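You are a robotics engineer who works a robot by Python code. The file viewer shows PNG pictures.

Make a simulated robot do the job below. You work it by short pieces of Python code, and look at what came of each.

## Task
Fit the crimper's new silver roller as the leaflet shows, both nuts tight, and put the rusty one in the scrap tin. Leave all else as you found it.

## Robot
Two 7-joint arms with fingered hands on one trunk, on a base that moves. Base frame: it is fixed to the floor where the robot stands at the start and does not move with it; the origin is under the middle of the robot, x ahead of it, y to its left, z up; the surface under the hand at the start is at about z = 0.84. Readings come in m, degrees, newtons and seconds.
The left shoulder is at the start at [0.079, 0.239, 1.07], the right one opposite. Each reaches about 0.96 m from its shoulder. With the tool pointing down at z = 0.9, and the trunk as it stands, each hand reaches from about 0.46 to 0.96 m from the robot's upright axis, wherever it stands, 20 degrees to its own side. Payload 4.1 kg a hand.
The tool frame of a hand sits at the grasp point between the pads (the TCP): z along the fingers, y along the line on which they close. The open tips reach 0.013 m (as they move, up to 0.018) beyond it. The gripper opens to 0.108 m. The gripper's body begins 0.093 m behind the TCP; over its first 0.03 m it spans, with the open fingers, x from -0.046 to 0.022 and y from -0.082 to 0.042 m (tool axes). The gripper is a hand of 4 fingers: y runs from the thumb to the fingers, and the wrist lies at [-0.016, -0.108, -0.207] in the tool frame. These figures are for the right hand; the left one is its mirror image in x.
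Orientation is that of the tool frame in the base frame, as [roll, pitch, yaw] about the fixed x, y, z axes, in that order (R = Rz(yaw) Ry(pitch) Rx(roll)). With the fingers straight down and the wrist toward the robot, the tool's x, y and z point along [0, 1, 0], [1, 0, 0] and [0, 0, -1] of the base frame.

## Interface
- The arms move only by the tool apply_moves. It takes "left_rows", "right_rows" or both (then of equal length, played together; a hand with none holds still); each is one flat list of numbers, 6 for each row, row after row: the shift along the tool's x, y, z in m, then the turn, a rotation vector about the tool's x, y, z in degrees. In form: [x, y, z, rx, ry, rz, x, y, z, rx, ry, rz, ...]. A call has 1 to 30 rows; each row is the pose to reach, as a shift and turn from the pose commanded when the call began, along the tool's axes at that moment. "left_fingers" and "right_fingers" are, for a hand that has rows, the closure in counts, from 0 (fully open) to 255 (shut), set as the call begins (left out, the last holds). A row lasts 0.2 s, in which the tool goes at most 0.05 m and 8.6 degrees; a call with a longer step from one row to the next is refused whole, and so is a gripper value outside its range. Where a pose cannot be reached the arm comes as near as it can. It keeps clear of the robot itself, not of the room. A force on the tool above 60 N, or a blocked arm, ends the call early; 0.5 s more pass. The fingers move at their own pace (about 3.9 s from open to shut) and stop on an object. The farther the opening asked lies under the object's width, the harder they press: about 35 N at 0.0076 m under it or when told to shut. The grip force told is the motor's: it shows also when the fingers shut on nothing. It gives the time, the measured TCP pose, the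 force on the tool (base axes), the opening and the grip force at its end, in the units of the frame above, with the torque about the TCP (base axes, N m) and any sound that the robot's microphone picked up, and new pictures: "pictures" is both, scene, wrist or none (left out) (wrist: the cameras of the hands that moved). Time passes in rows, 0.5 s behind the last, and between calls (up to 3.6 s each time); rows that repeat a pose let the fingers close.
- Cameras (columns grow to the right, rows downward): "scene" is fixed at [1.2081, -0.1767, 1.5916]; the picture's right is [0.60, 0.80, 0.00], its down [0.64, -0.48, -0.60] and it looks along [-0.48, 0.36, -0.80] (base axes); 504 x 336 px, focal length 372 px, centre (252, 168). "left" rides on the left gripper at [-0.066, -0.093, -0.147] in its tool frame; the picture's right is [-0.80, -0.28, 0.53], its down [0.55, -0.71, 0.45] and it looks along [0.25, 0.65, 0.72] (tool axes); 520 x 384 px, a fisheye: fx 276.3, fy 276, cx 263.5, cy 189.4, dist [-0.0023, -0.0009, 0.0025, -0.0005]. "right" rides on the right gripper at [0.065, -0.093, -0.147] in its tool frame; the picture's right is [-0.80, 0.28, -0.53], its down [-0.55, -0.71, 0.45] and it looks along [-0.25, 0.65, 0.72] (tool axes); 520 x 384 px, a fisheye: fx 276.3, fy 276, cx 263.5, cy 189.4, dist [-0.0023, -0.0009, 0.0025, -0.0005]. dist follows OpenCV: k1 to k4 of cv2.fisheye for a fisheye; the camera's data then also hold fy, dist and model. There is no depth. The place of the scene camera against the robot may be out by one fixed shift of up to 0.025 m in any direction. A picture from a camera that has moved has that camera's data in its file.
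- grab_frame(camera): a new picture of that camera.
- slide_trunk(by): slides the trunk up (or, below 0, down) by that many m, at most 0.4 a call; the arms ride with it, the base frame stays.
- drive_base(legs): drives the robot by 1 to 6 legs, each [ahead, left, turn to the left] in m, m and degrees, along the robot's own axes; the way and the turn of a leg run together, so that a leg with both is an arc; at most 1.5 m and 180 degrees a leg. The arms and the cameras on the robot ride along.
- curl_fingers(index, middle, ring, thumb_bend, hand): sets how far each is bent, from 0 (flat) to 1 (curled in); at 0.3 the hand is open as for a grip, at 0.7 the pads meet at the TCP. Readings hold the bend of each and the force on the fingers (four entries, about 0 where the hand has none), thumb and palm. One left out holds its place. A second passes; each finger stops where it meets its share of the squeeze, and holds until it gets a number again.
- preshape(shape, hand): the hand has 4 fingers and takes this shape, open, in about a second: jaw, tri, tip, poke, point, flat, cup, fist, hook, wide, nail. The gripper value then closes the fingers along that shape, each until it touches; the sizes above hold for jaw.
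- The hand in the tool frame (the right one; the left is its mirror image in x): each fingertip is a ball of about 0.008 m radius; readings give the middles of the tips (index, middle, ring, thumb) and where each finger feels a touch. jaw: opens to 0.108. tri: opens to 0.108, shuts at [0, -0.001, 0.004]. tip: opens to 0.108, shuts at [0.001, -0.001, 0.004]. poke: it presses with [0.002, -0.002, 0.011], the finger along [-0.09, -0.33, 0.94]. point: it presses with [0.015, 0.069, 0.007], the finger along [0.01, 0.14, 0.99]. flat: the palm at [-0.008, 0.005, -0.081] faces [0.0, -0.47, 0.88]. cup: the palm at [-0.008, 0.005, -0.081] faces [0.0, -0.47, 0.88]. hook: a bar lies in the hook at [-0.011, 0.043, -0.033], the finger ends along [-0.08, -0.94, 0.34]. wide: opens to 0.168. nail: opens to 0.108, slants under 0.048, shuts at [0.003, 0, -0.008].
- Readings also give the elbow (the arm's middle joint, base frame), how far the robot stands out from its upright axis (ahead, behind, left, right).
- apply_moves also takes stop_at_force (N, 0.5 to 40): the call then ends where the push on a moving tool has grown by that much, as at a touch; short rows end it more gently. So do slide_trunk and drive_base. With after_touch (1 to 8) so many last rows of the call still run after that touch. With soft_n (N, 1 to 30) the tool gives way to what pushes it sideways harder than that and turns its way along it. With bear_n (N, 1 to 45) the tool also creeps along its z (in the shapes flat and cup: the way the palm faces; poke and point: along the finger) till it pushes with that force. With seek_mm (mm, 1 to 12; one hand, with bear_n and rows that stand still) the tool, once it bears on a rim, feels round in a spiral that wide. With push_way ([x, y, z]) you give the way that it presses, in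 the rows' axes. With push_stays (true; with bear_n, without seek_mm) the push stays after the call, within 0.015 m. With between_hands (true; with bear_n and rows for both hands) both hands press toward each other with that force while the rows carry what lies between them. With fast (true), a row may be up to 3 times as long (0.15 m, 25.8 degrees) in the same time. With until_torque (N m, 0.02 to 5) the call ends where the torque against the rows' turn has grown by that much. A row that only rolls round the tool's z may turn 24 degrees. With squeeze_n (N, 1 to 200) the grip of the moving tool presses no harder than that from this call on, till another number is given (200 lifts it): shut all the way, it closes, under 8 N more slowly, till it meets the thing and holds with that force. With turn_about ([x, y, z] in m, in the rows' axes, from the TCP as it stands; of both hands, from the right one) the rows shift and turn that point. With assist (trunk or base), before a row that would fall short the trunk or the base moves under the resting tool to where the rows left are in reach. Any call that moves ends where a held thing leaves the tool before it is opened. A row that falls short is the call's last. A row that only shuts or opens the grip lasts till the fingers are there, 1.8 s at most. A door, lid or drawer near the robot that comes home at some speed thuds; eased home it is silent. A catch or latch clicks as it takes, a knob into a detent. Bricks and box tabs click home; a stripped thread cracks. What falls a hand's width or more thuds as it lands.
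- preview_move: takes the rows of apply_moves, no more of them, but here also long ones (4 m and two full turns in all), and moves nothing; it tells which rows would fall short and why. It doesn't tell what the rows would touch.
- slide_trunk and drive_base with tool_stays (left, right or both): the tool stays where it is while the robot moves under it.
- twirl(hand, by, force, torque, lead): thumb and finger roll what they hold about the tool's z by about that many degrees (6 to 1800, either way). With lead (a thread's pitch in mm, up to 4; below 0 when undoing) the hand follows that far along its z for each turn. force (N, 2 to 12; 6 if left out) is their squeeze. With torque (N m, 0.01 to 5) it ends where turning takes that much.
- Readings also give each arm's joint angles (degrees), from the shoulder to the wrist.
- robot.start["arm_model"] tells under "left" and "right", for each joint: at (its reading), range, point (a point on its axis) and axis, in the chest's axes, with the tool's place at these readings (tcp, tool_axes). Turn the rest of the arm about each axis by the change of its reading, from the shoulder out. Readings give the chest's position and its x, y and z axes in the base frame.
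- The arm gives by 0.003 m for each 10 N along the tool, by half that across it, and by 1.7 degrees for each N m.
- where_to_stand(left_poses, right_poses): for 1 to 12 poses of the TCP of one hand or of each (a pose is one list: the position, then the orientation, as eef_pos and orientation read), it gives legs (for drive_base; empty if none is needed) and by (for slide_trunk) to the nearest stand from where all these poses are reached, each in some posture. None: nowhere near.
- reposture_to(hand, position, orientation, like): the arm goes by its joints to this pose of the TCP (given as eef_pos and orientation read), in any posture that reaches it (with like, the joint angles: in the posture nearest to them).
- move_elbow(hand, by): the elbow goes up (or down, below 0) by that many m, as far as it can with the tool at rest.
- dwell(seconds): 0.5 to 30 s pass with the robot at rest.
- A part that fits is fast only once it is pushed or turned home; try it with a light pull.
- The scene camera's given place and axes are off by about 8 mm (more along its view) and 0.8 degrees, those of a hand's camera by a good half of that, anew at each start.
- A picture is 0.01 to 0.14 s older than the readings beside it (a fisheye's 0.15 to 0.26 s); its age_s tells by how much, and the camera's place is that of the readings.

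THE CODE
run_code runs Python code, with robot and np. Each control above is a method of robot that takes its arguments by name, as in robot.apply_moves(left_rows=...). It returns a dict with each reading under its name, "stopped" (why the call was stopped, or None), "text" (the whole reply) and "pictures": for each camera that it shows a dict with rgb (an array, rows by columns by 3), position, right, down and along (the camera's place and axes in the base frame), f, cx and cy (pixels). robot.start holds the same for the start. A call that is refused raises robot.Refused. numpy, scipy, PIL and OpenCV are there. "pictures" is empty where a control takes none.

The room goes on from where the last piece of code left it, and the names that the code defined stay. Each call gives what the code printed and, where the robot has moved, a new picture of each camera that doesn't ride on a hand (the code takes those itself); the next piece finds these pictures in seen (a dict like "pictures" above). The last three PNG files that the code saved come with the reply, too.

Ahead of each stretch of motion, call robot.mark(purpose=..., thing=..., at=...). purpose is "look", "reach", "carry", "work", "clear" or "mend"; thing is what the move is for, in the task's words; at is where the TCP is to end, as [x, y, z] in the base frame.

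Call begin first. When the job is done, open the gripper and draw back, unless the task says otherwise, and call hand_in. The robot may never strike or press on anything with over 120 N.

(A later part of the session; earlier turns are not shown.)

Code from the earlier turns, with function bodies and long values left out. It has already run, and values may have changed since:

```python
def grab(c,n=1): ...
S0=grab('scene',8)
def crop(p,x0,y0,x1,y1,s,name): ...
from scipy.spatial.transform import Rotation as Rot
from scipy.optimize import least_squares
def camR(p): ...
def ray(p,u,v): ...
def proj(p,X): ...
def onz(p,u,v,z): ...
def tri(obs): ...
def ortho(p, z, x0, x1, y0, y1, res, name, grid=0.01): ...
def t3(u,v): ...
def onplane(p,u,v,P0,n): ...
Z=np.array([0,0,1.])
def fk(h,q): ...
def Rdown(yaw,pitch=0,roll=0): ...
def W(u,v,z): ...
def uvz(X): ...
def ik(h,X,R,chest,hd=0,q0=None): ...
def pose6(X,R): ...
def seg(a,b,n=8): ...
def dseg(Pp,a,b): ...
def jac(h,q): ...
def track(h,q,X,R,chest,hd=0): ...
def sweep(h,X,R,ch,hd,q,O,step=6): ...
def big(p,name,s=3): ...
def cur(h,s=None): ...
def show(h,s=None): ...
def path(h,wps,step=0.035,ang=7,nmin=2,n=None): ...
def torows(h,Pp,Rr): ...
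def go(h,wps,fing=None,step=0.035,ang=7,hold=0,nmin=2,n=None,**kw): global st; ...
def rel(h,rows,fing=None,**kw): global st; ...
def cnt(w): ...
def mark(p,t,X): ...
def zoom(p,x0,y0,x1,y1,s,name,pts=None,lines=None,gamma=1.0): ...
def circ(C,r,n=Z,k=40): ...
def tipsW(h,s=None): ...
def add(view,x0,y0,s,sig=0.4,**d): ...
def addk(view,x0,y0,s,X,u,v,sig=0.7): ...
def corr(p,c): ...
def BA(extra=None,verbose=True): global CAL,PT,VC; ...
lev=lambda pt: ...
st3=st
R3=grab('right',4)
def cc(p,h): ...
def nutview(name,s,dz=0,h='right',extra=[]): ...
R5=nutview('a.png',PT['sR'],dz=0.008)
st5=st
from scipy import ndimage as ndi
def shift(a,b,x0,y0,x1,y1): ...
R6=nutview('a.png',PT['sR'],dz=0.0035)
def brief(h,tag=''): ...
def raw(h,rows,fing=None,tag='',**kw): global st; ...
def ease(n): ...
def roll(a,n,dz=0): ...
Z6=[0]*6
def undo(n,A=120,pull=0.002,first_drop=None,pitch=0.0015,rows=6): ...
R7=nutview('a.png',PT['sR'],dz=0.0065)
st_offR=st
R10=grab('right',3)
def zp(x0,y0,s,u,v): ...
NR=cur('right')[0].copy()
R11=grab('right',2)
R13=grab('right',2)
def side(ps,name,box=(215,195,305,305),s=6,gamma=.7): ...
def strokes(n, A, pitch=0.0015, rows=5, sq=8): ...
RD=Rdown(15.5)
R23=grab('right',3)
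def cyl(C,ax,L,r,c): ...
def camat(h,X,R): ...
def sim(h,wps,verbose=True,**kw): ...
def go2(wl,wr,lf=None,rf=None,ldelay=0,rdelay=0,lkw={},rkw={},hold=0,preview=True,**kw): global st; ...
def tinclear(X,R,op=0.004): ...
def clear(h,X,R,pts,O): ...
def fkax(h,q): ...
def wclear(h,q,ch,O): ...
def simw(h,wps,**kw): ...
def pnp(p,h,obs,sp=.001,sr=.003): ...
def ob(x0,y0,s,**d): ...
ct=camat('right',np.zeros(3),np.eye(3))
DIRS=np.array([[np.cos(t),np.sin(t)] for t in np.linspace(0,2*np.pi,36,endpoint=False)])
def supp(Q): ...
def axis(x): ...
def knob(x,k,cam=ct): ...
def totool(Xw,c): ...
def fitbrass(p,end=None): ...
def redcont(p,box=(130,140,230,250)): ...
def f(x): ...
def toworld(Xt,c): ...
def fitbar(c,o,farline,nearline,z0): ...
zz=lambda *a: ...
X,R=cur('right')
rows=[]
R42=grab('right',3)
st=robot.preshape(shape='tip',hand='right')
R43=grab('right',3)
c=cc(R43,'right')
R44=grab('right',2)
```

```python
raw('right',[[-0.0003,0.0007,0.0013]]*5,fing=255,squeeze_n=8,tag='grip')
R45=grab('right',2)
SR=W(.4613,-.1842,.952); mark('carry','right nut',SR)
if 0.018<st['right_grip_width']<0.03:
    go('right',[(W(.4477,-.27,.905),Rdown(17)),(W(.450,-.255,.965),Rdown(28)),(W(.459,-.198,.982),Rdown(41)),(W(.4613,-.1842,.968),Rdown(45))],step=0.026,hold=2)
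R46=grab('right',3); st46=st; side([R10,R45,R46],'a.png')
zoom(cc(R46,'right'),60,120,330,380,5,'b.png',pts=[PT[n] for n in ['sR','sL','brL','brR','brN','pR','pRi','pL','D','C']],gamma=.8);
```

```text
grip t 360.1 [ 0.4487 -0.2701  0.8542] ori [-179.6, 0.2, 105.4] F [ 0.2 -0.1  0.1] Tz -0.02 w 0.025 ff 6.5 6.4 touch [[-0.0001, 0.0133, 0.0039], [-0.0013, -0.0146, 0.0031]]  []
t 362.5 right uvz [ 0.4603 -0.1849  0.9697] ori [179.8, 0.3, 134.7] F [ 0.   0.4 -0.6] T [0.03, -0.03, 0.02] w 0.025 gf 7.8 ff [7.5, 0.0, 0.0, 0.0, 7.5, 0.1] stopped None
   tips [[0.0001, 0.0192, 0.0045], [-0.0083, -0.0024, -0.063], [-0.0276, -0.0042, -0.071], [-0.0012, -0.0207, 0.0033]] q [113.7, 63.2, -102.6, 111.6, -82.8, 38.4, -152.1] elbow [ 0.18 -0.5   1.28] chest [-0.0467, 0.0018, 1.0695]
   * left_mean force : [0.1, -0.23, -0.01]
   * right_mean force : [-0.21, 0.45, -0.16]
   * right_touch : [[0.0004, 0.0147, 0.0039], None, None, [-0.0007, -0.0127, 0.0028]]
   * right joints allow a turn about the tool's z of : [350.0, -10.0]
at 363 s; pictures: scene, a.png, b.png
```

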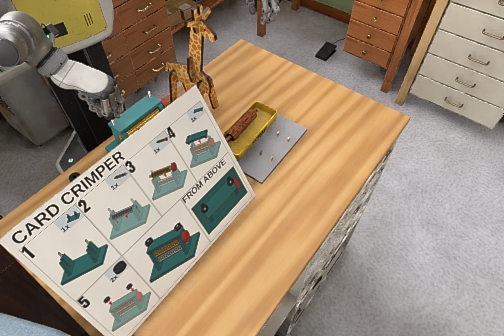

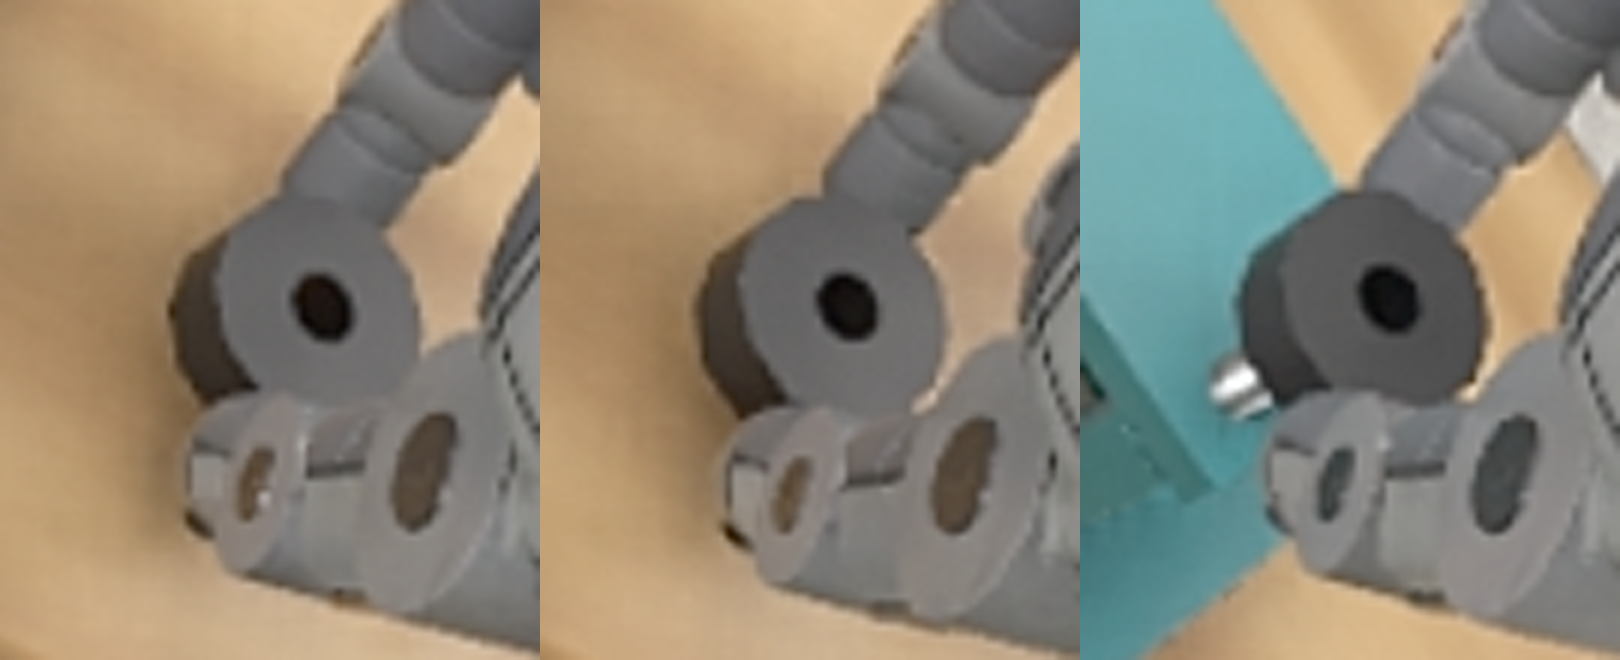

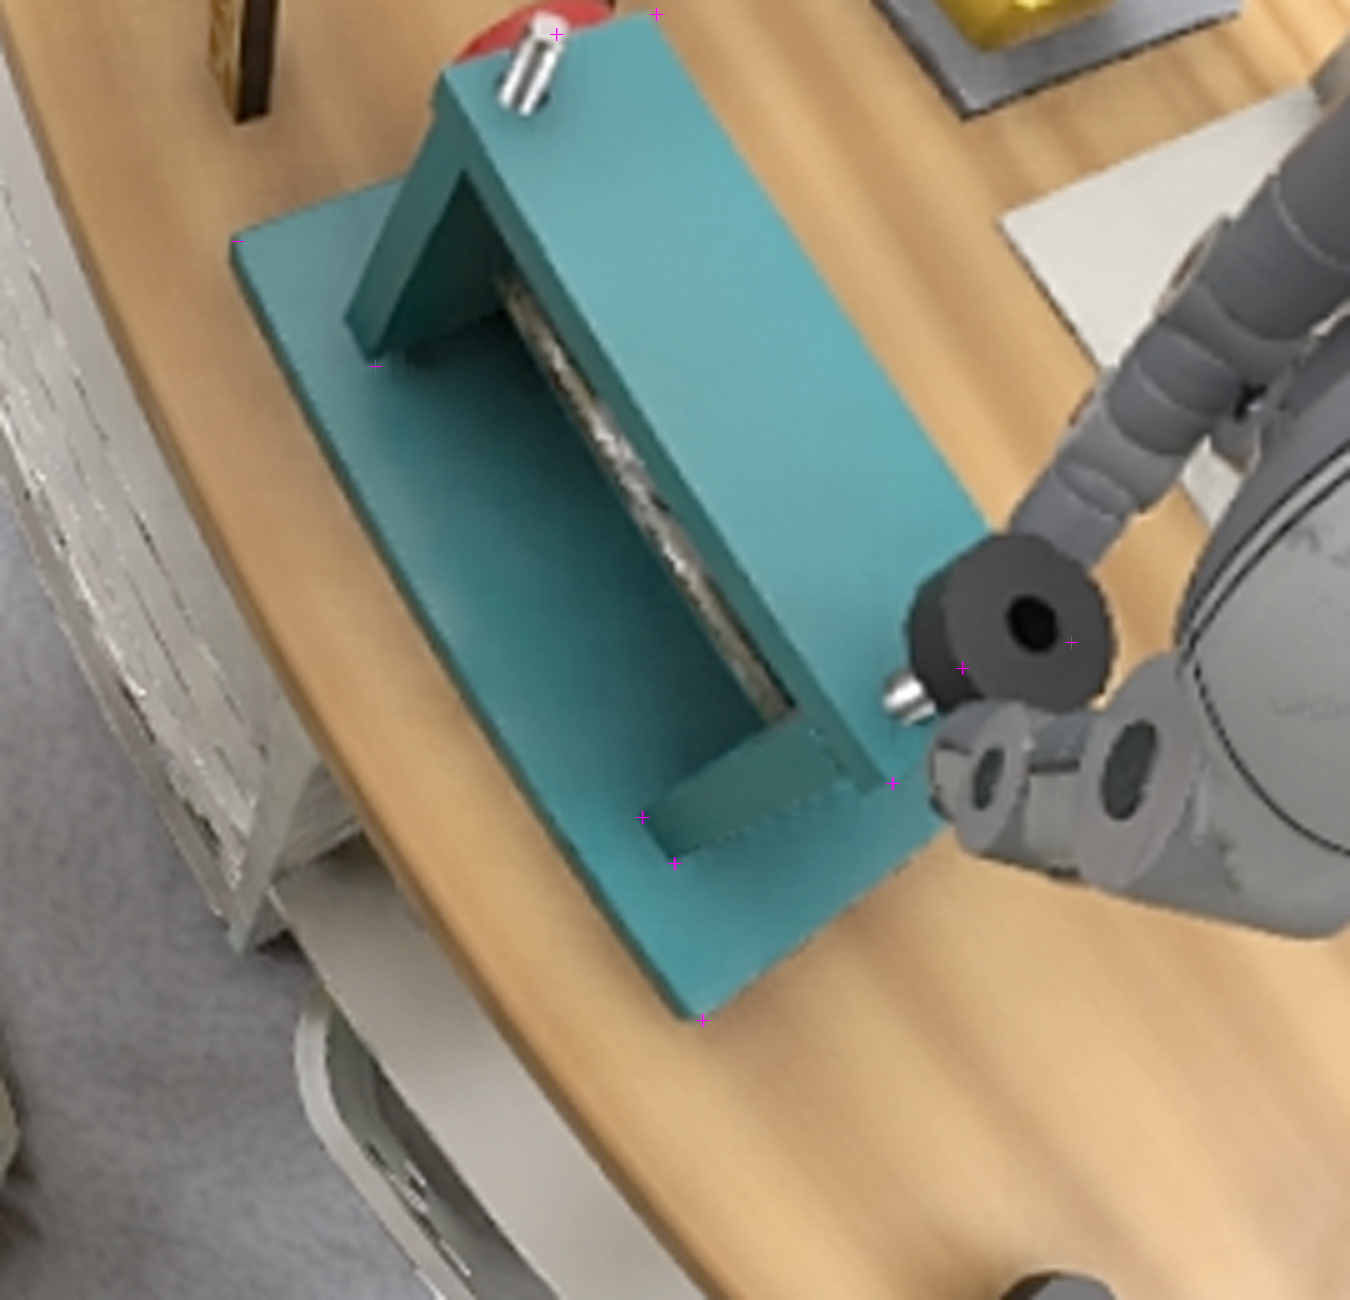

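```python
c46=pnp(R46,'right',ob(60,120,5,sL=(549,28),D=(230,240),pL=(373,364),pRi=(641,816),pR=(673,862),C=(700,1019),SC=(998,217),MNR=(966,112)),sp=.0015)
print('TCP',uvz(toworld(np.zeros(3),c46)))
for zt in (-.0015,0,.0015):
    Nt=onz(ct,*zp(60,120,5,1032,623),zt); print(zt,Nt,uvz(toworld(Nt,c46)-PT['sR']))
# the same measure on a picture with the nut still on the stud
for p,s_,uv in ((R7,st_offR,zp(200,170,8,548,609)),(R6,st5,zp(200,170,8,555,615))):
    c=cc(p,'right'); X,R=cur('right',s_); d=ray(c,*uv); t=((PT['sR']-c['position'])[:2]@d[:2])/(d[:2]@d[:2]); Q=c['position']+t*d; print(uvz(Q-PT['sR']),R.T@(Q-X))
Nt=onz(ct,*zp(60,120,5,1032,623),0); c=dict(ct); c['rgb']=R46['rgb']
zoom(c,215,195,305,305,10,'a.png',lines=[circ(Nt,.0138),circ(Nt+Z*.011,.0138),circ(totool(PT['sR']-Z*.016,c46),.004)],gamma=.7);
```

```text
pnp rms 0.3494338083124729 [ 0.0317  0.5817  0.7343 -1.2732  2.3387  3.7458]
TCP [ 0.4604 -0.1857  0.9687]
-0.0015 [ 0.0022 -0.0007 -0.0015] [-0.0021  0.0003  0.0225]
0 [0.0015 0.0002 0.    ] [-0.001   0.0002  0.021 ]
0.0015 [0.0008 0.0012 0.0015] [0.0002 0.0001 0.0195]
[-0.     -0.0003  0.0075] [-0.0003 -0.0009 -0.0011]
[-0.0004  0.0003  0.0024] [-0.001  -0.0003 -0.0009]
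at 363 s; pictures: a.png
```

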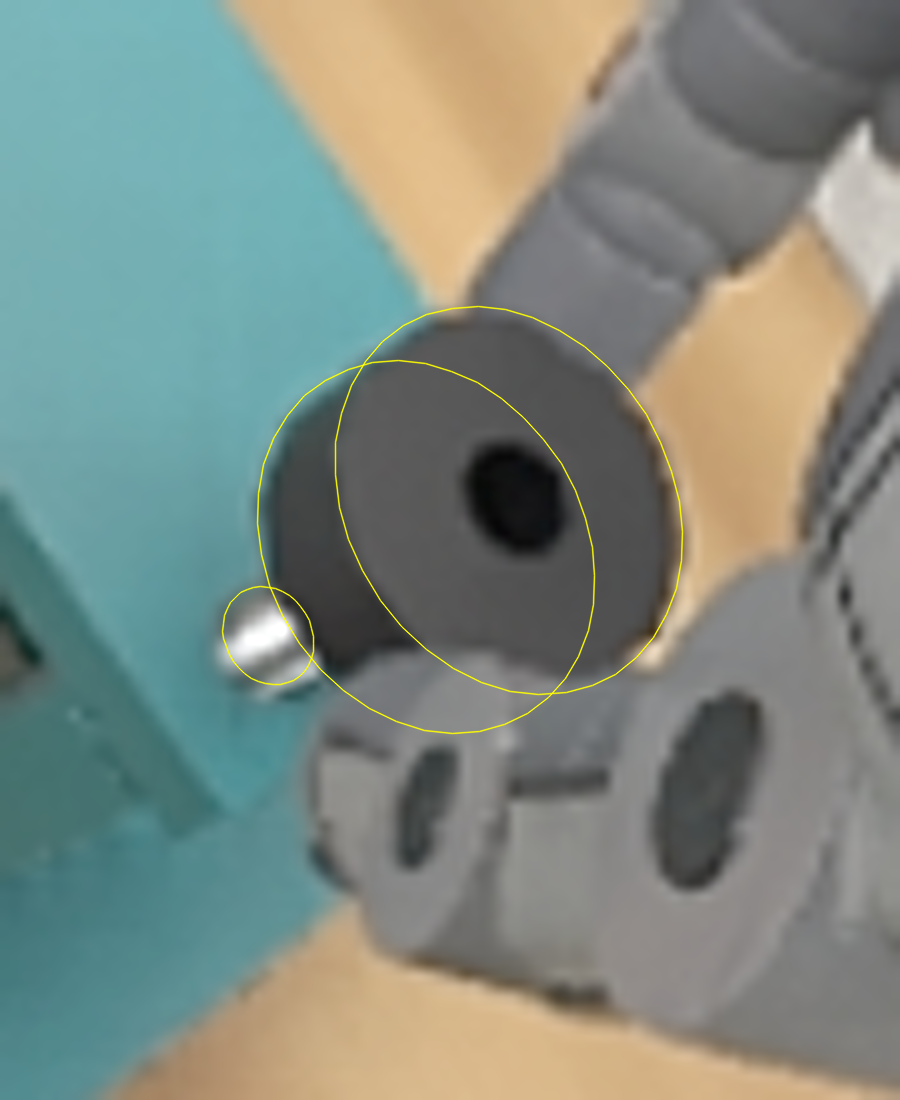

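```python
X,R=cur('right')
raw('right',[list(R.T@W(0.0003,-0.0004,-0.002*k)) for k in range(1,12)],stop_at_force=3,tag='down')
R47=grab('right',3); side([R46,R47,R7],'a.png')
```

```text
down t 365.2 [ 0.4626 -0.1853  0.9514] ori [179.8, 0.3, 134.7] F [ 0.6 -0.2  0.9] Tz 0.0 w 0.0241 ff 7.2 6.8 touch [[-0.0002, 0.0144, 0.0043], [-0.0005, -0.0129, 0.0029]] stopped in row 11 (right hand): the force on the tool changed by as much as was asked; the commanded pose now lies on the row's line, as far along as the tool got []
at 365 s; pictures: scene, a.png
```

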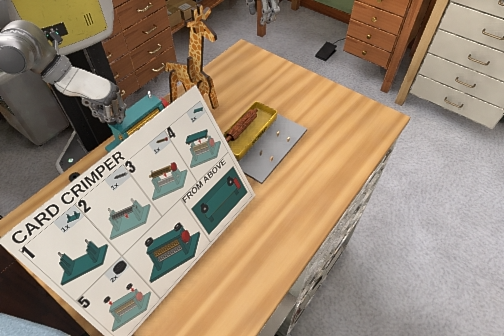

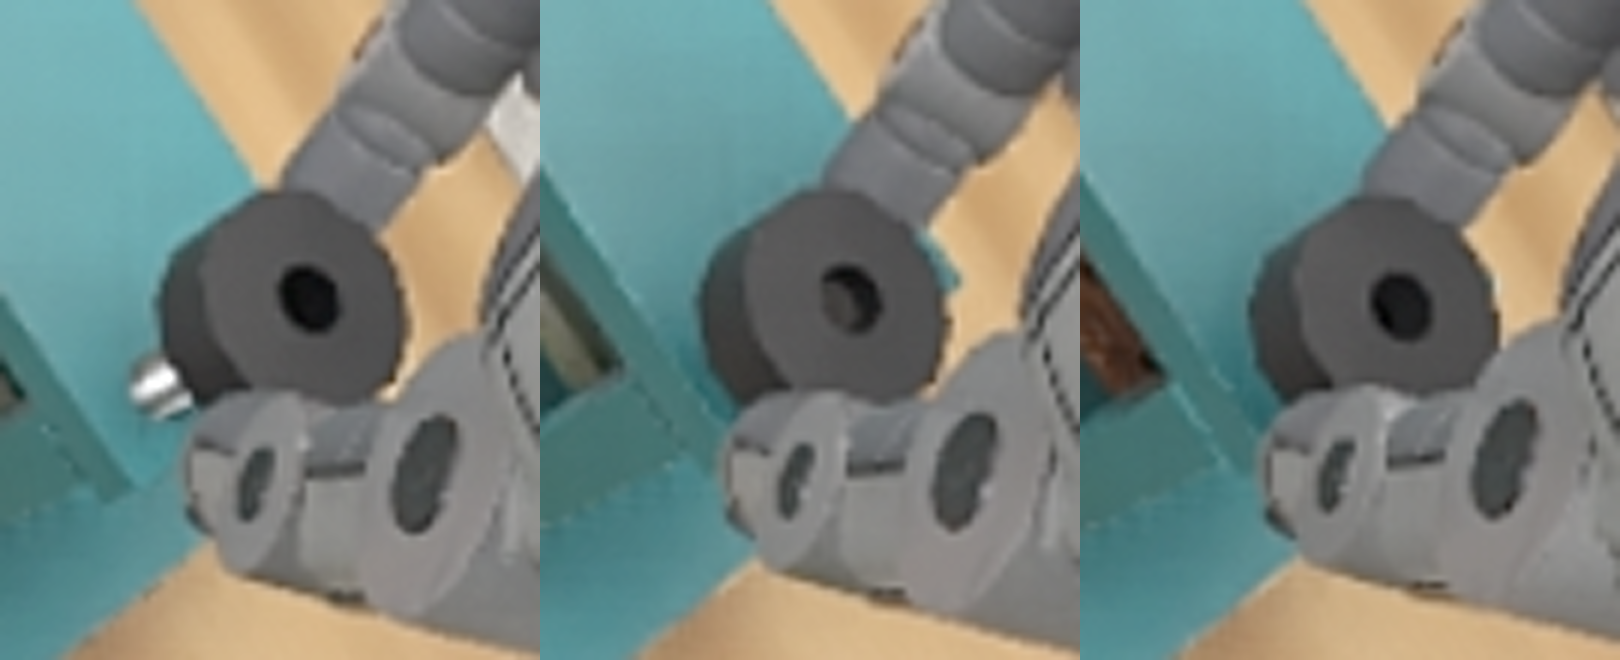

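```python
mark('work','right nut',W(.4613,-.1842,.9462))
def rollabout(A,n,off,dz):
    off=np.array(off); return [list(off-Rot.from_euler('z',A*e,degrees=True).apply(off)+[0,0,dz*e])+[0,0,A*e] for e in ease(n)]
def backto(A,Xt,n=6,keepz=True):
    X,R=cur('right'); d=Xt-X
    if keepz: d[2]=0
    d=R.T@d
    raw('right',[list(d*.3),list(d)]+[list(d)+[0,0,A*e] for e in ease(n)],fing=cnt(0.038),tag='back')
raw('right',rollabout(120,8,[.0012,.0005,0],.001),until_torque=0.25,tag='turn')
R48=grab('right',2)
if not st['stopped']:
    backto(-120,W(.4613,-.1843,.95)); R49=grab('right',2)
    raw('right',[Z6]*2+roll(120,6,.0005),fing=255,squeeze_n=8,tag='turn')
    print(strokes(2,120,rows=6))
R50=grab('right',2); side([R48,R49,R50],'a.png')
```

```text
turn t 367.3 [ 0.4584 -0.1834  0.9515] ori [-179.8, -0.5, 15.0] F [ 0.9 -1.   1.5] Tz 0.04 w 0.0239 ff 8.1 6.7 touch [[0.0003, 0.0137, 0.0041], [-0.0003, -0.0129, 0.0027]]  []
back t 370.3 [ 0.4621 -0.1852  0.9501] ori [179.6, 0.6, 135.1] F [0.6 0.4 0.5] Tz 0.01 w 0.0395 ff 0.0 0.1 touch []  []
turn t 373.2 [ 0.4598 -0.1861  0.9498] ori [179.9, -0.1, 15.0] F [-5.  -1.3  0. ] Tz 0.02 w 0.022 ff 7.5 6.5 touch [[0.0001, 0.0113, 0.0045], [-0.0022, -0.0152, 0.0028]]  []
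back t 377.1 [ 0.4618 -0.1839  0.9503] ori [179.8, 0.7, 135.0] F [-0.4 -0.7 -0.4] Tz -0.01 w 0.0358 ff 0.0 0.0 touch []  []
turn t 379.8 [ 0.4605 -0.1848  0.9488] ori [179.9, -0.3, 14.8] F [-4.3  0.7  0.2] Tz 0.01 w 0.0221 ff 7.7 7.5 touch [[0.0001, 0.0122, 0.0032], [-0.0002, -0.0155, 0.0026]]  []
back t 383.4 [ 0.4616 -0.1846  0.9483] ori [179.4, 0.4, 135.2] F [-0.3 -0.3  1. ] Tz -0.02 w 0.0359 ff 0.1 0.0 touch []  []
turn t 386.3 [ 0.4612 -0.186   0.9487] ori [-179.8, -0.5, 15.0] F [-4.  -0.9 -0.2] Tz 0.02 w 0.0218 ff 7.7 7.1 touch [[-0.0002, 0.013, 0.0043], [0.0001, -0.015, 0.003]]  []
None
at 386 s; pictures: scene, a.png
```

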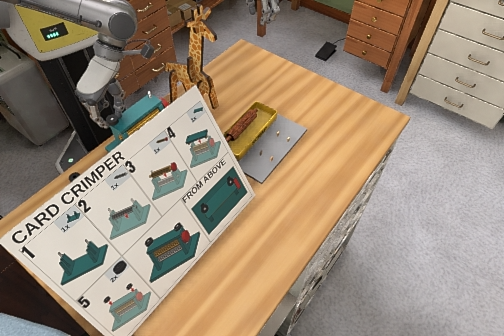

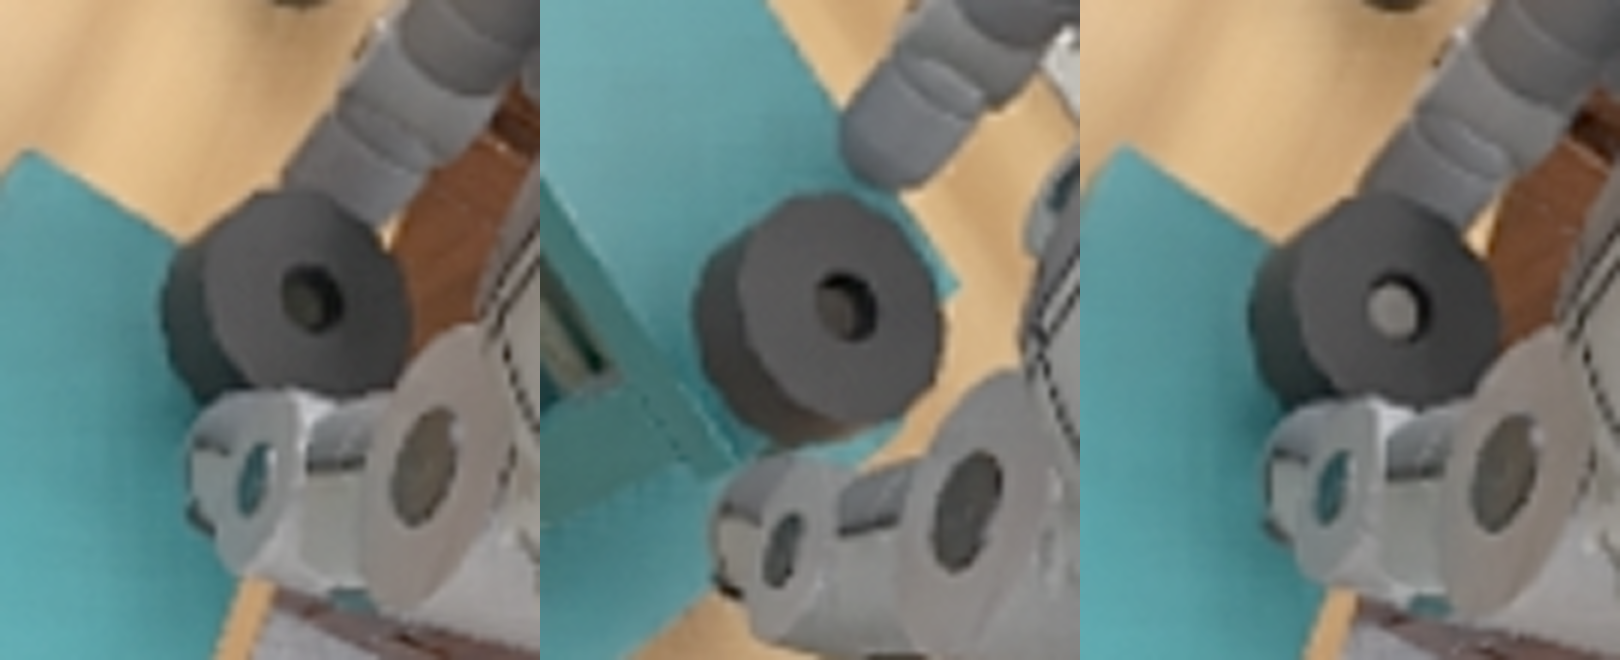

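```python
def tighten(n,A,dz,rows,sq=8,tq=None,first=None):
    for i in range(n):
        X,R=cur('right'); d=list(R.T@first) if (i==0 and first is not None) else [0,0,0]
        raw('right',[d]*2+[d+[0,0,-A*e] for e in ease(rows)],fing=cnt(0.038),tag='back')
        if st['stopped']: return 'stop'
        kw=dict(until_torque=tq) if tq else {}
        raw('right',[Z6]*2+roll(A,rows+(3 if tq else 0),dz),fing=255,squeeze_n=sq,tag='turn',**kw)
        if st['stopped'] or np.linalg.norm(st['right_wrist_force'])>7 or abs(st['right_ft_torque'][2])>0.11: return 'stop'
r=tighten(5,120,.0004,6,first=W(-.0006,.0003,0)); print(r)
R51=grab('right',2)
if r is None: print(tighten(2,120,0,6,sq=12,tq=0.22))
R52=grab('right',2); side([R50,R51,R52],'a.png')
print([l for l in st['text'].split('\n') if not l.startswith(('left_'))])
```

```text
back t 389.6 [ 0.4609 -0.184   0.9493] ori [179.7, 0.5, 135.2] F [-0.8  0.2  0. ] Tz -0.02 w 0.039 ff 0.0 0.1 touch []  []
turn t 392.7 [ 0.4607 -0.1842  0.9487] ori [180.0, -0.6, 15.2] F [-3.3 -0.6  0.1] Tz 0.06 w 0.0244 ff 6.8 6.9 touch [[0.0003, 0.0137, 0.0029], [0.0001, -0.0142, 0.0029]]  []
back t 395.8 [ 0.4631 -0.1846  0.9471] ori [179.9, 0.6, 135.0] F [-0.1 -0.4  0. ] Tz 0.0 w 0.0378 ff 0.0 0.0 touch []  []
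turn t 398.7 [ 0.4605 -0.1846  0.9472] ori [-179.9, -0.3, 15.2] F [-2.4 -1.3  0.6] Tz 0.0 w 0.0239 ff 7.4 6.1 touch [[-0.0002, 0.0136, 0.0035], [-0.0002, -0.0138, 0.0029]]  []
back t 401.8 [ 0.4622 -0.1845  0.9474] ori [179.6, 0.2, 135.0] F [0.6 0.4 0.4] Tz 0.0 w 0.0392 ff 0.1 0.0 touch []  []
turn t 404.7 [ 0.4605 -0.1857  0.947 ] ori [180.0, -0.5, 15.1] F [-2.  -2.4 -0.1] Tz 0.05 w 0.0219 ff 8.1 6.4 touch [[0.0003, 0.0129, 0.0046], [0.0001, -0.0139, 0.0025]]  []
back t 407.9 [ 0.4627 -0.1845  0.9476] ori [179.9, 0.5, 135.2] F [ 0.5 -1.  -0.4] Tz 0.02 w 0.0372 ff 0.0 0.0 touch []  []
turn t 410.8 [ 0.4602 -0.1843  0.9466] ori [179.9, -0.4, 14.8] F [-3.9 -2.1  0.6] Tz 0.02 w 0.0225 ff 8.0 6.8 touch [[0.0, 0.0131, 0.0038], [0.0, -0.0137, 0.0025]]  []
back t 413.9 [ 0.4609 -0.1816  0.947 ] ori [180.0, 0.5, 135.1] F [-0.3  0.1 -0.3] Tz -0.02 w 0.0377 ff 0.0 0.1 touch []  []
turn t 417.3 [ 0.4574 -0.1835  0.9467] ori [-180.0, -0.4, 51.1] F [-7.1 -0.3  1.3] Tz 0.05 w 0.0221 ff 2.8 8.4 touch [[0.0043, 0.0089, 0.0032], [0.0029, -0.0131, 0.0036]] stopped in row 7 (right hand): the held thing left the tool; the commanded pose is now the measured one []
stop
['t: 417.3', 'right_eef_pos: [0.4895, -0.0572, 0.9467]', 'right_orientation: [-180.0, -0.4, 51.1]', 'right_wrist_force: [-6.8, -2.2, 1.3]', 'right_ft_torque: [-0.01, 0.02, 0.05]', 'right_grip_width: 0.0221', 'right_grasp_force: 8.0', 'right_shape: tip', 'right_bend: [0.66, 1.0, 1.0, 0.64]', 'right_finger forces: [2.8, 0.0, 0.0, 0.0, 8.4, 0.0]', 'right_fingertips: [[0.0006, 0.0147, 0.0039], [-0.0095, -0.0028, -0.0635], [-0.0283, -0.0057, -0.0708], [-0.0009, -0.0178, 0.0027]]', 'right_touch: [[0.0043, 0.0089, 0.0032], -, -, [0.0029, -0.0131, 0.0036]]', 'right_joint angles: [130.5, 37.4, -115.9, 107.1, -85.9, 73.0, -54.8]', 'right_elbow: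 [0.3283, -0.2625, 1.3497]', "right joints allow a turn about the tool's z of: [360.0, -90.0]", 'trunk travel left (down, up): [-0.577, 0.363]', 'robot x, y, heading: [-0.0501, 0.0004, 0.1]', 'stands out: [0.585, 0.289, 0.682, 0.333]', 'chest position: [-0.0477, 0.0024, 1.069]', 'chest axes: [[1.0, 0.0001, -0.002], [-0.0001, 1.0, -0.0014], [0.002, 0.0014, 1.0]]', 'stopped in row 7 (right hand): the held thing left the tool; the commanded pose is now the measured one']
at 417 s; pictures: scene, a.png
```

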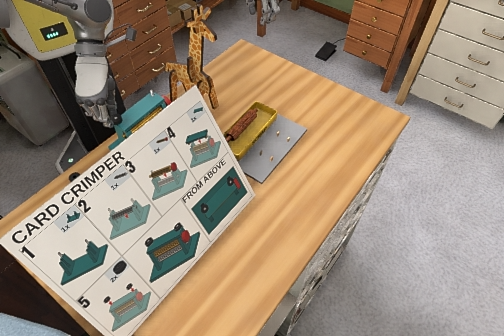

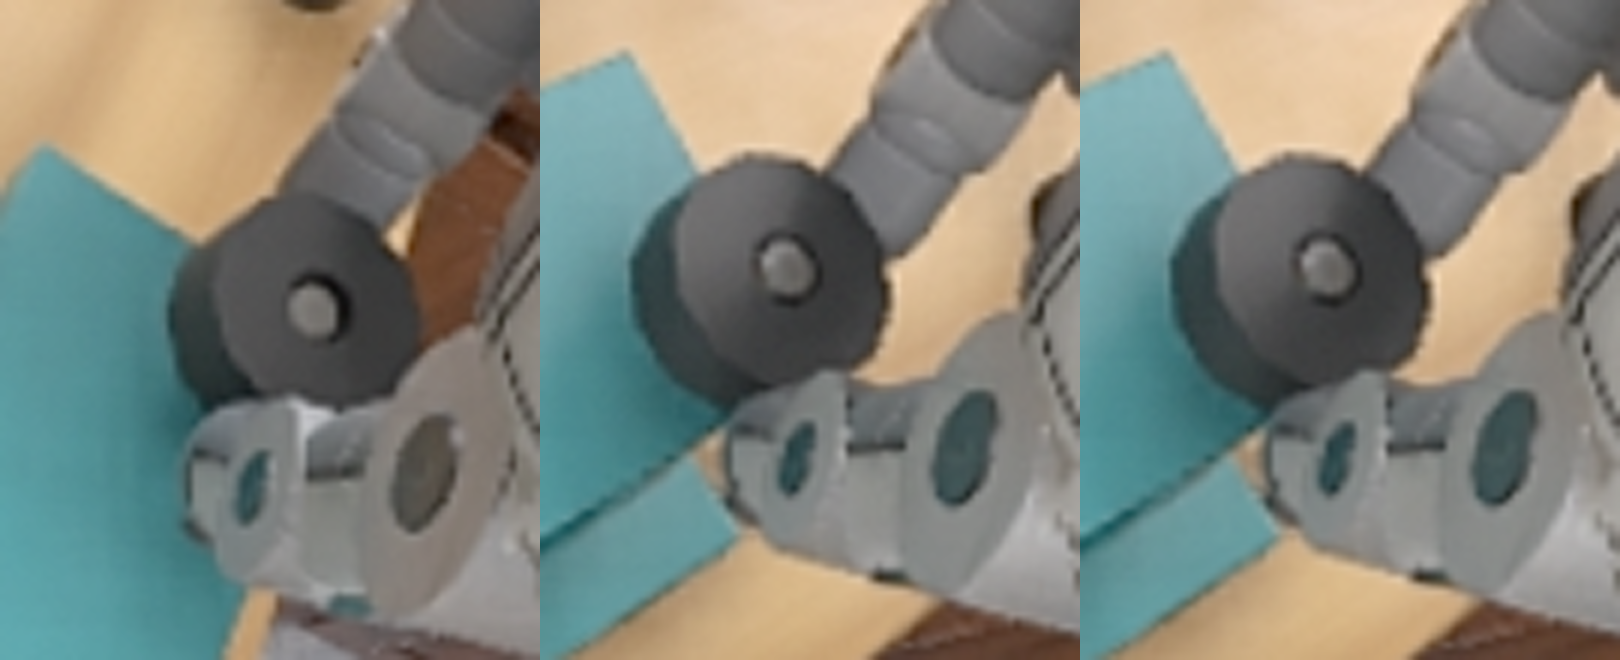

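```python
mark('mend','right nut',cur('right')[0])
raw('right',[Z6],fing=cnt(0.04),tag='open')
R53=grab('right',3); st53=st; S3=grab('scene',4)
print('baseC',shift(S0,S3,102,138,114,150),'axle',shift(S0,S3,115,130,126,141),'knob',shift(S0,S3,154,99,168,110))
zoom(cc(R53,'right'),0,130,340,384,4,'a.png',pts=[PT[n] for n in ['sR','sL','brL','brR','brN','pR','pRi','pL','A','B','D','C','SC','G1']],gamma=.8)
zoom(S3,80,60,190,160,9,'b.png');
```

```text
open t 419.8 [ 0.4579 -0.1848  0.9468] ori [-180.0, -0.4, 51.0] F [-0.9 -0.1 -0.1] Tz 0.0 w 0.0412 ff 0.0 0.2 touch []  []
baseC [ 3.0506 -2.1004 -0.0029] axle [ 3.2279 -2.2443 -0.0051] knob [ 2.4388 -1.9621 -0.0207]
at 420 s; pictures: scene, a.png, b.png
```

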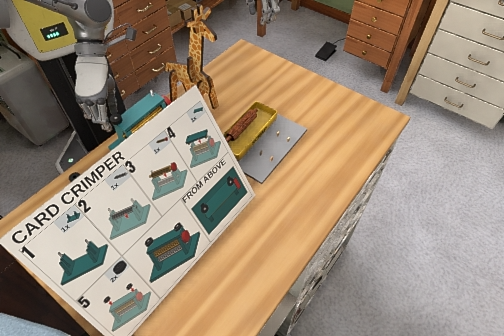

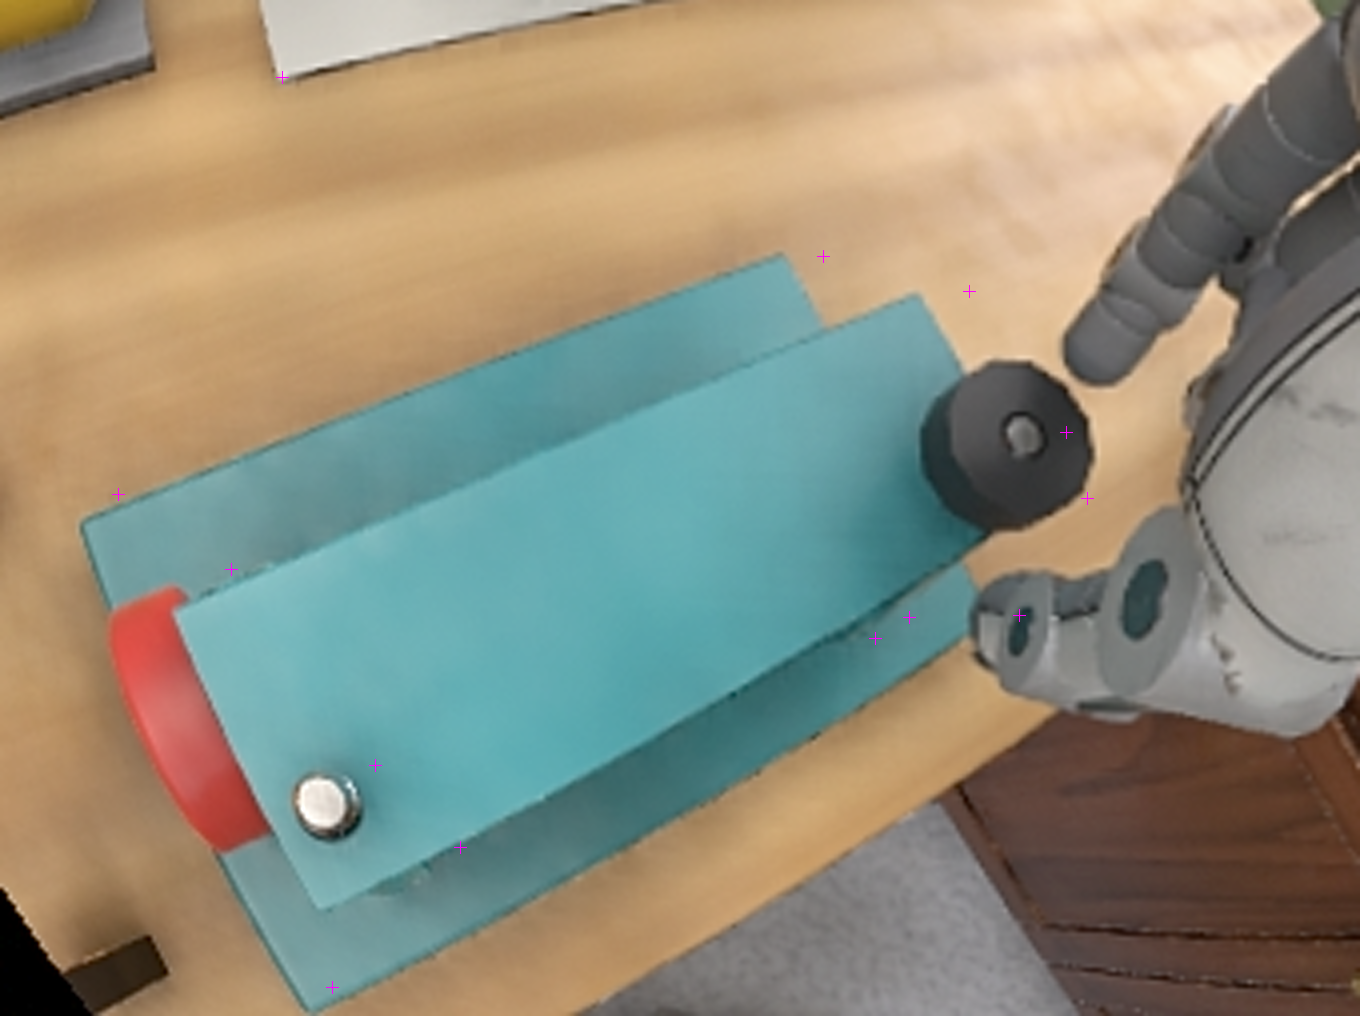

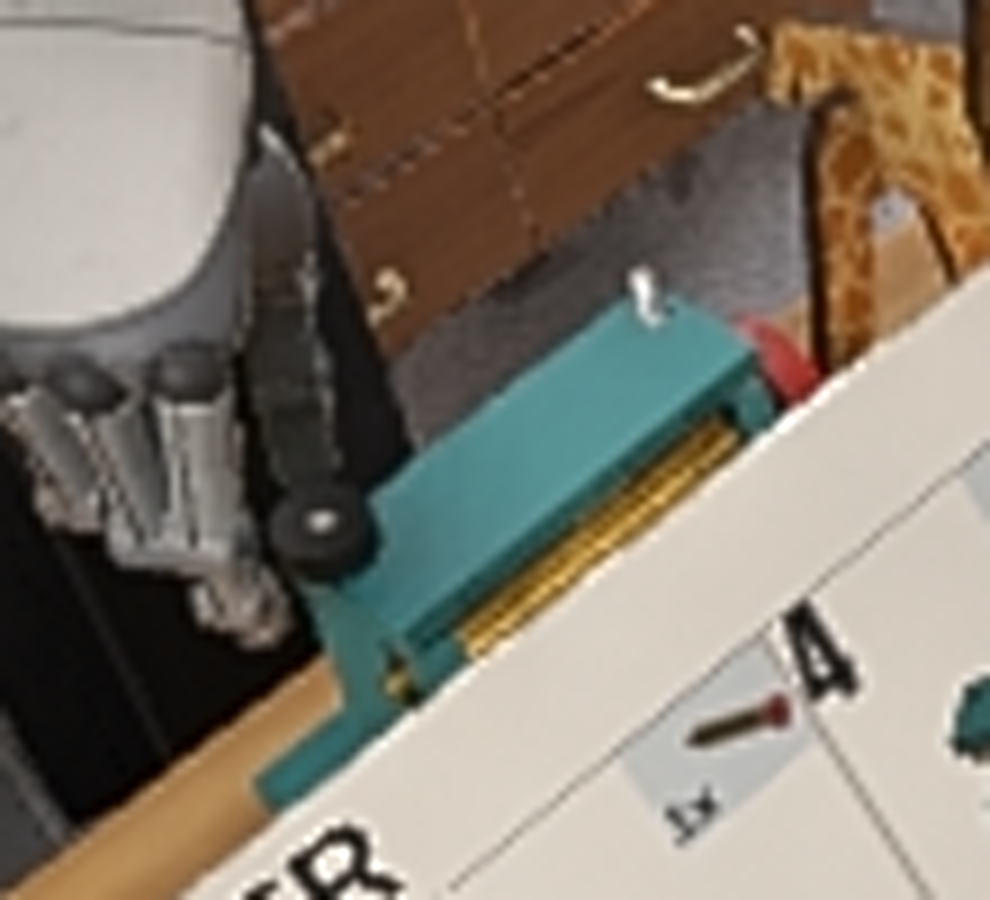

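```python
PT0={k:v.copy() for k,v in PT.items()}
CR=['A','B','C','D','sL','sR','brL','brR','brN','pL','pR','pRi','axR','axB']; C0=W(.481,-.125,0)
def refit(c,o):
    def T(x,X): return C0+np.r_[x[:2],0]+Rot.from_euler('z',x[2]).apply(X-C0)
    def f(x):
        c2=corr(c,x[3:]); return np.concatenate([(proj(c2,T(x,PT0[n]) if n in CR else PT0[n])-uv)/.5 for n,uv in o.items()]+[x[3:]/np.r_[[.0007]*3,[.002]*3]])
    s=least_squares(f,np.zeros(9),x_scale=.001); print('crimper shift',uvz(np.r_[s.x[:2],0]),'yaw',np.degrees(s.x[2]),'rms',s.fun.std())
    for n in CR: PT[n]=T(s.x,PT0[n])
    print('sR',uvz(PT['sR']),'sL',uvz(PT['sL'])); return corr(c,s.x[3:])
c53=refit(cc(R53,'right'),ob(0,130,4,A=(80,523),B=(783,252),sL=(323,803),sR=(1025,436),D=(310,1013),SC=(281,82)))
print('TCP',uvz(toworld(np.zeros(3),c53)))
ch=np.array(st['chest position'])
for q0 in (st['right_joint angles'],st5['right_joint angles'],st3['right_joint angles']):
    q=np.array(q0); y0=np.degrees(np.arctan2(*fk('right',q)[1][[1,0],1]))
    for yaw in np.linspace(y0,-60,8): q,pts=track('right',q,PT['sR'],Rdown(yaw),ch)
    for yaw in (-60,-30,0,15,30,45):
        for k in range(3): q,pts=track('right',q,PT['sR'],Rdown(yaw),ch)
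        print(yaw,q.round(0),uvz(pts[3]).round(2))
    print()
```

```text
crimper shift [0.0014 0.0087 0.    ] yaw 2.0718713790094787 rms 0.6275158775397076
sR [ 0.4644 -0.1765  0.9477] sL [ 0.46   -0.0568  0.9477]
TCP [ 0.4565 -0.1833  0.9467]
-60 [ 129.   31. -117.   97.  -75.   82.  -45.] [ 0.27 -0.3   1.34]
-30 [ 130.   38. -115.  107.  -89.   70.  -62.] [ 0.25 -0.34  1.35]
0 [ 127.   47. -113.  114.  -99.   55.  -84.] [ 0.22 -0.4   1.34]
15 [ 125.   52. -113.  114. -100.   47. -100.] [ 0.21 -0.43  1.33]
30 [ 122.   56. -112.  113.  -95.   38. -122.] [ 0.2  -0.46  1.32]
45 [ 117.   59. -111.  111.  -82.   32. -151.] [ 0.19 -0.48  1.29]

-60 [110.  36. -91.  97. -91. 104. -42.] [ 0.3  -0.37  1.25]
-30 [ 110.   43.  -89.  108. -102.   92.  -64.] [ 0.28 -0.41  1.26]
0 [ 107.   51.  -87.  114. -107.   76.  -90.] [ 0.25 -0.46  1.25]
15 [ 104.   56.  -86.  115. -106.   66. -106.] [ 0.23 -0.49  1.24]
30 [ 101.   59.  -85.  114. -101.   57. -126.] [ 0.21 -0.51  1.22]
45 [  98.   61.  -84.  111.  -92.   49. -150.] [ 0.21 -0.52  1.21]

-60 [  89.   31.  -63.   97. -111.  128.  -47.] [ 0.33 -0.39  1.12]
-30 [  89.   39.  -63.  109. -116.  114.  -72.] [ 0.3  -0.44  1.14]
0 [  86.   48.  -61.  115. -116.   95.  -98.] [ 0.27 -0.48  1.13]
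15 [  84.   51.  -59.  115. -114.   85. -114.] [ 0.25 -0.51  1.13]
30 [  81.   54.  -58.  114. -109.   75. -132.] [ 0.23 -0.52  1.12]
45 [  78.   56.  -57.  111. -100.   68. -152.] [ 0.22 -0.53  1.11]
at 420 s; pictures: none, as the robot has not moved
```

```python
c=cc(R53,'right')
for n,uv in ob(0,130,4,A=(80,523),B=(783,252),brL=(176,610),brR=(918,292),sL=(323,803),sR=(1025,436),D=(310,1013),SC=(281,82)).items(): print(n,uvz(onz(c,*uv,PT0[n][2])-PT0[n]))
cs=VC['S0']
for n,X,d in [('C',PT0['C'],(3.05,-2.1)),('axB',PT0['axB'],(3.23,-2.24)),('knob',W(.481,-.047,.92),(2.44,-1.96))]: print(n,uvz(onz(cs,*(proj(cs,X)+d),X[2])-X))
print('tool',onz(ct,*zp(0,130,4,1025,436),-.001))
```

```text
A [-0.0033  0.0108  0.    ]
B [0.0046 0.0107 0.    ]
brL [-0.0027  0.01    0.    ]
brR [0.0033 0.0104 0.    ]
sL [-0.0017  0.0085  0.    ]
sR [0.0026 0.0078 0.    ]
D [-0.003   0.0074  0.    ]
SC [-0.0016  0.0007  0.    ]
C [0.0006 0.0095 0.    ]
axB [0.0005 0.0098 0.    ]
knob [-0.0004  0.0092  0.    ]
tool [ 0.0101 -0.0007 -0.001 ]
at 420 s; pictures: none, as the robot has not moved
```

```python
mark('mend','right nut',W(.4648,-.1765,.9467))
st=robot.move_elbow(hand='right',by=-0.10); show('right')
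d=[0.0104,-0.0002,-0.0003]
raw('right',[[d[0]*.5,0,0],d]+[d+[0,0,-69*e] for e in ease(7)]+[d+[0,0,-69]]*2,tag='back')
show('right')
R54=grab('right',3); side([R3,R54],'a.png')
```

```text
t 420.9 right uvz [ 0.4564 -0.1836  0.9463] ori [-179.9, -0.4, 51.0] F [-0.2 -0.   0.7] T [-0.03, -0.01, 0.0] w 0.0412 gf 0.0 ff [0.0, 0.0, 0.0, 0.0, 0.1, 0.0] stopped None
   tips [[-0.0005, 0.0281, 0.004], [-0.0089, -0.0036, -0.0507], [-0.0277, -0.0072, -0.0604], [-0.0017, -0.0278, 0.0026]] q [111.7, 42.0, -91.3, 107.7, -98.0, 94.7, -55.1] elbow [ 0.28 -0.4   1.26] chest [-0.0465, 0.0013, 1.0697]
back t 423.2 [ 0.4662 -0.1784  0.9475] ori [179.2, 0.0, 120.3] F [-0.   0.6 -0. ] Tz -0.03 w 0.0412 ff 0.0 0.1 touch []  []
t 423.2 right uvz [ 0.4662 -0.1784  0.9475] ori [179.2, 0.0, 120.3] F [ 0.3 -0.4 -0.4] T [-0.03, 0.04, -0.03] w 0.0412 gf 0.0 ff [0.0, 0.0, 0.1, 0.0, 0.1, 0.0] stopped None
   tips [[-0.0005, 0.0281, 0.004], [-0.0089, -0.0036, -0.0507], [-0.0277, -0.0072, -0.0604], [-0.0017, -0.0278, 0.0026]] q [102.2, 59.6, -85.6, 114.6, -102.3, 55.7, -125.0] elbow [ 0.22 -0.51  1.23] chest [-0.0464, 0.0017, 1.0703]
   * left_mean force : [-0.03, -0.42, 0.29]
   * right_mean force : [-0.19, 0.57, -0.02]
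   * right joints allow a turn about the tool's z of : [340.0, -20.0]
at 423 s; pictures: scene, a.png
```

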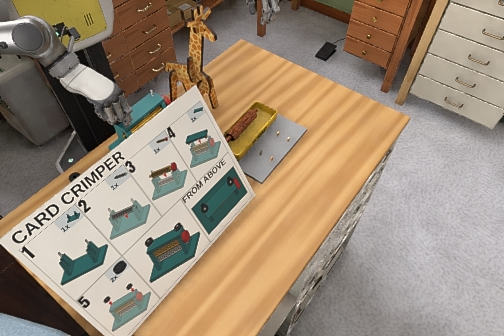

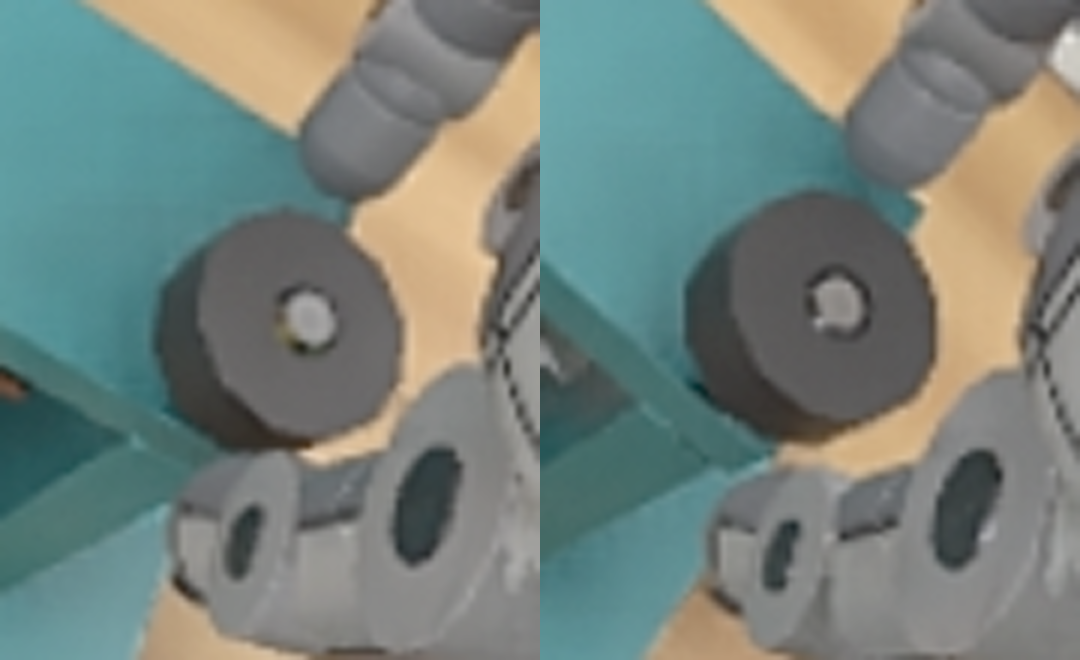

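```python
def findnut(p,zt,name=None):
    a=p['rgb'].astype(float); sat=ndi.gaussian_filter(a.max(2)-a.min(2),0.6)
    def outline(x,y,r):
        Q=proj(ct,np.array(circ(np.array([x,y,zt]),r,Z,48)+circ(np.array([x,y,zt+.0105]),r,Z,48)))
        return Q[np.argmax(Q@DIRS.T,0)]
    O=outline(0,0,.0135); Jx=(outline(.002,0,.0135).mean(0)-O.mean(0))/.002; Jy=(outline(0,.002,.0135).mean(0)-O.mean(0))/.002
    g=np.arange(-.012,.0121,.0002); XX,YY=np.meshgrid(g,g); Q=O+(XX[...,None]*Jx+YY[...,None]*Jy)[:,:,None,:]
    sm=lambda Q:ndi.map_coordinates(sat,[Q[...,1],Q[...,0]],order=1)
    sc=np.clip(sm(Q+DIRS*1.2)-sm(Q-DIRS*1.2),-10,40).mean(-1); i=np.unravel_index(sc.argmax(),sc.shape); x,y=XX[i],YY[i]
    if name:
        c=dict(ct); c['rgb']=p['rgb']; zoom(c,200,180,310,305,6,name,lines=[circ(np.array([x,y,zt]),.0135),circ(np.array([x,y,zt+.0105]),.0135)])
    return np.array([x,y]),round(sc.max(),1)
print(findnut(R54,-.0005,'a.png'),findnut(R53,-.001),findnut(R11,-.001),findnut(R5,-.001),findnut(R49,-.001),findnut(R3,-.0005),findnut(R13,.003,'b.png'))
print(onz(ct,*zp(215,195,6,299,303),-.0005))
```

```text
(array([ 0.0032, -0.0018]), np.float64(30.2)) (array([ 0.0104, -0.0012]), np.float64(33.2)) (array([ 0.    , -0.0004]), np.float64(24.3)) (array([ 0.    , -0.0014]), np.float64(27.7)) (array([ 0.0022, -0.002 ]), np.float64(29.2)) (array([ 0.0014, -0.0032]), np.float64(27.0)) (array([ 0.0008, -0.0004]), np.float64(20.6))
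[ 0.0026 -0.0013 -0.0005]
at 423 s; pictures: a.png, b.png
```

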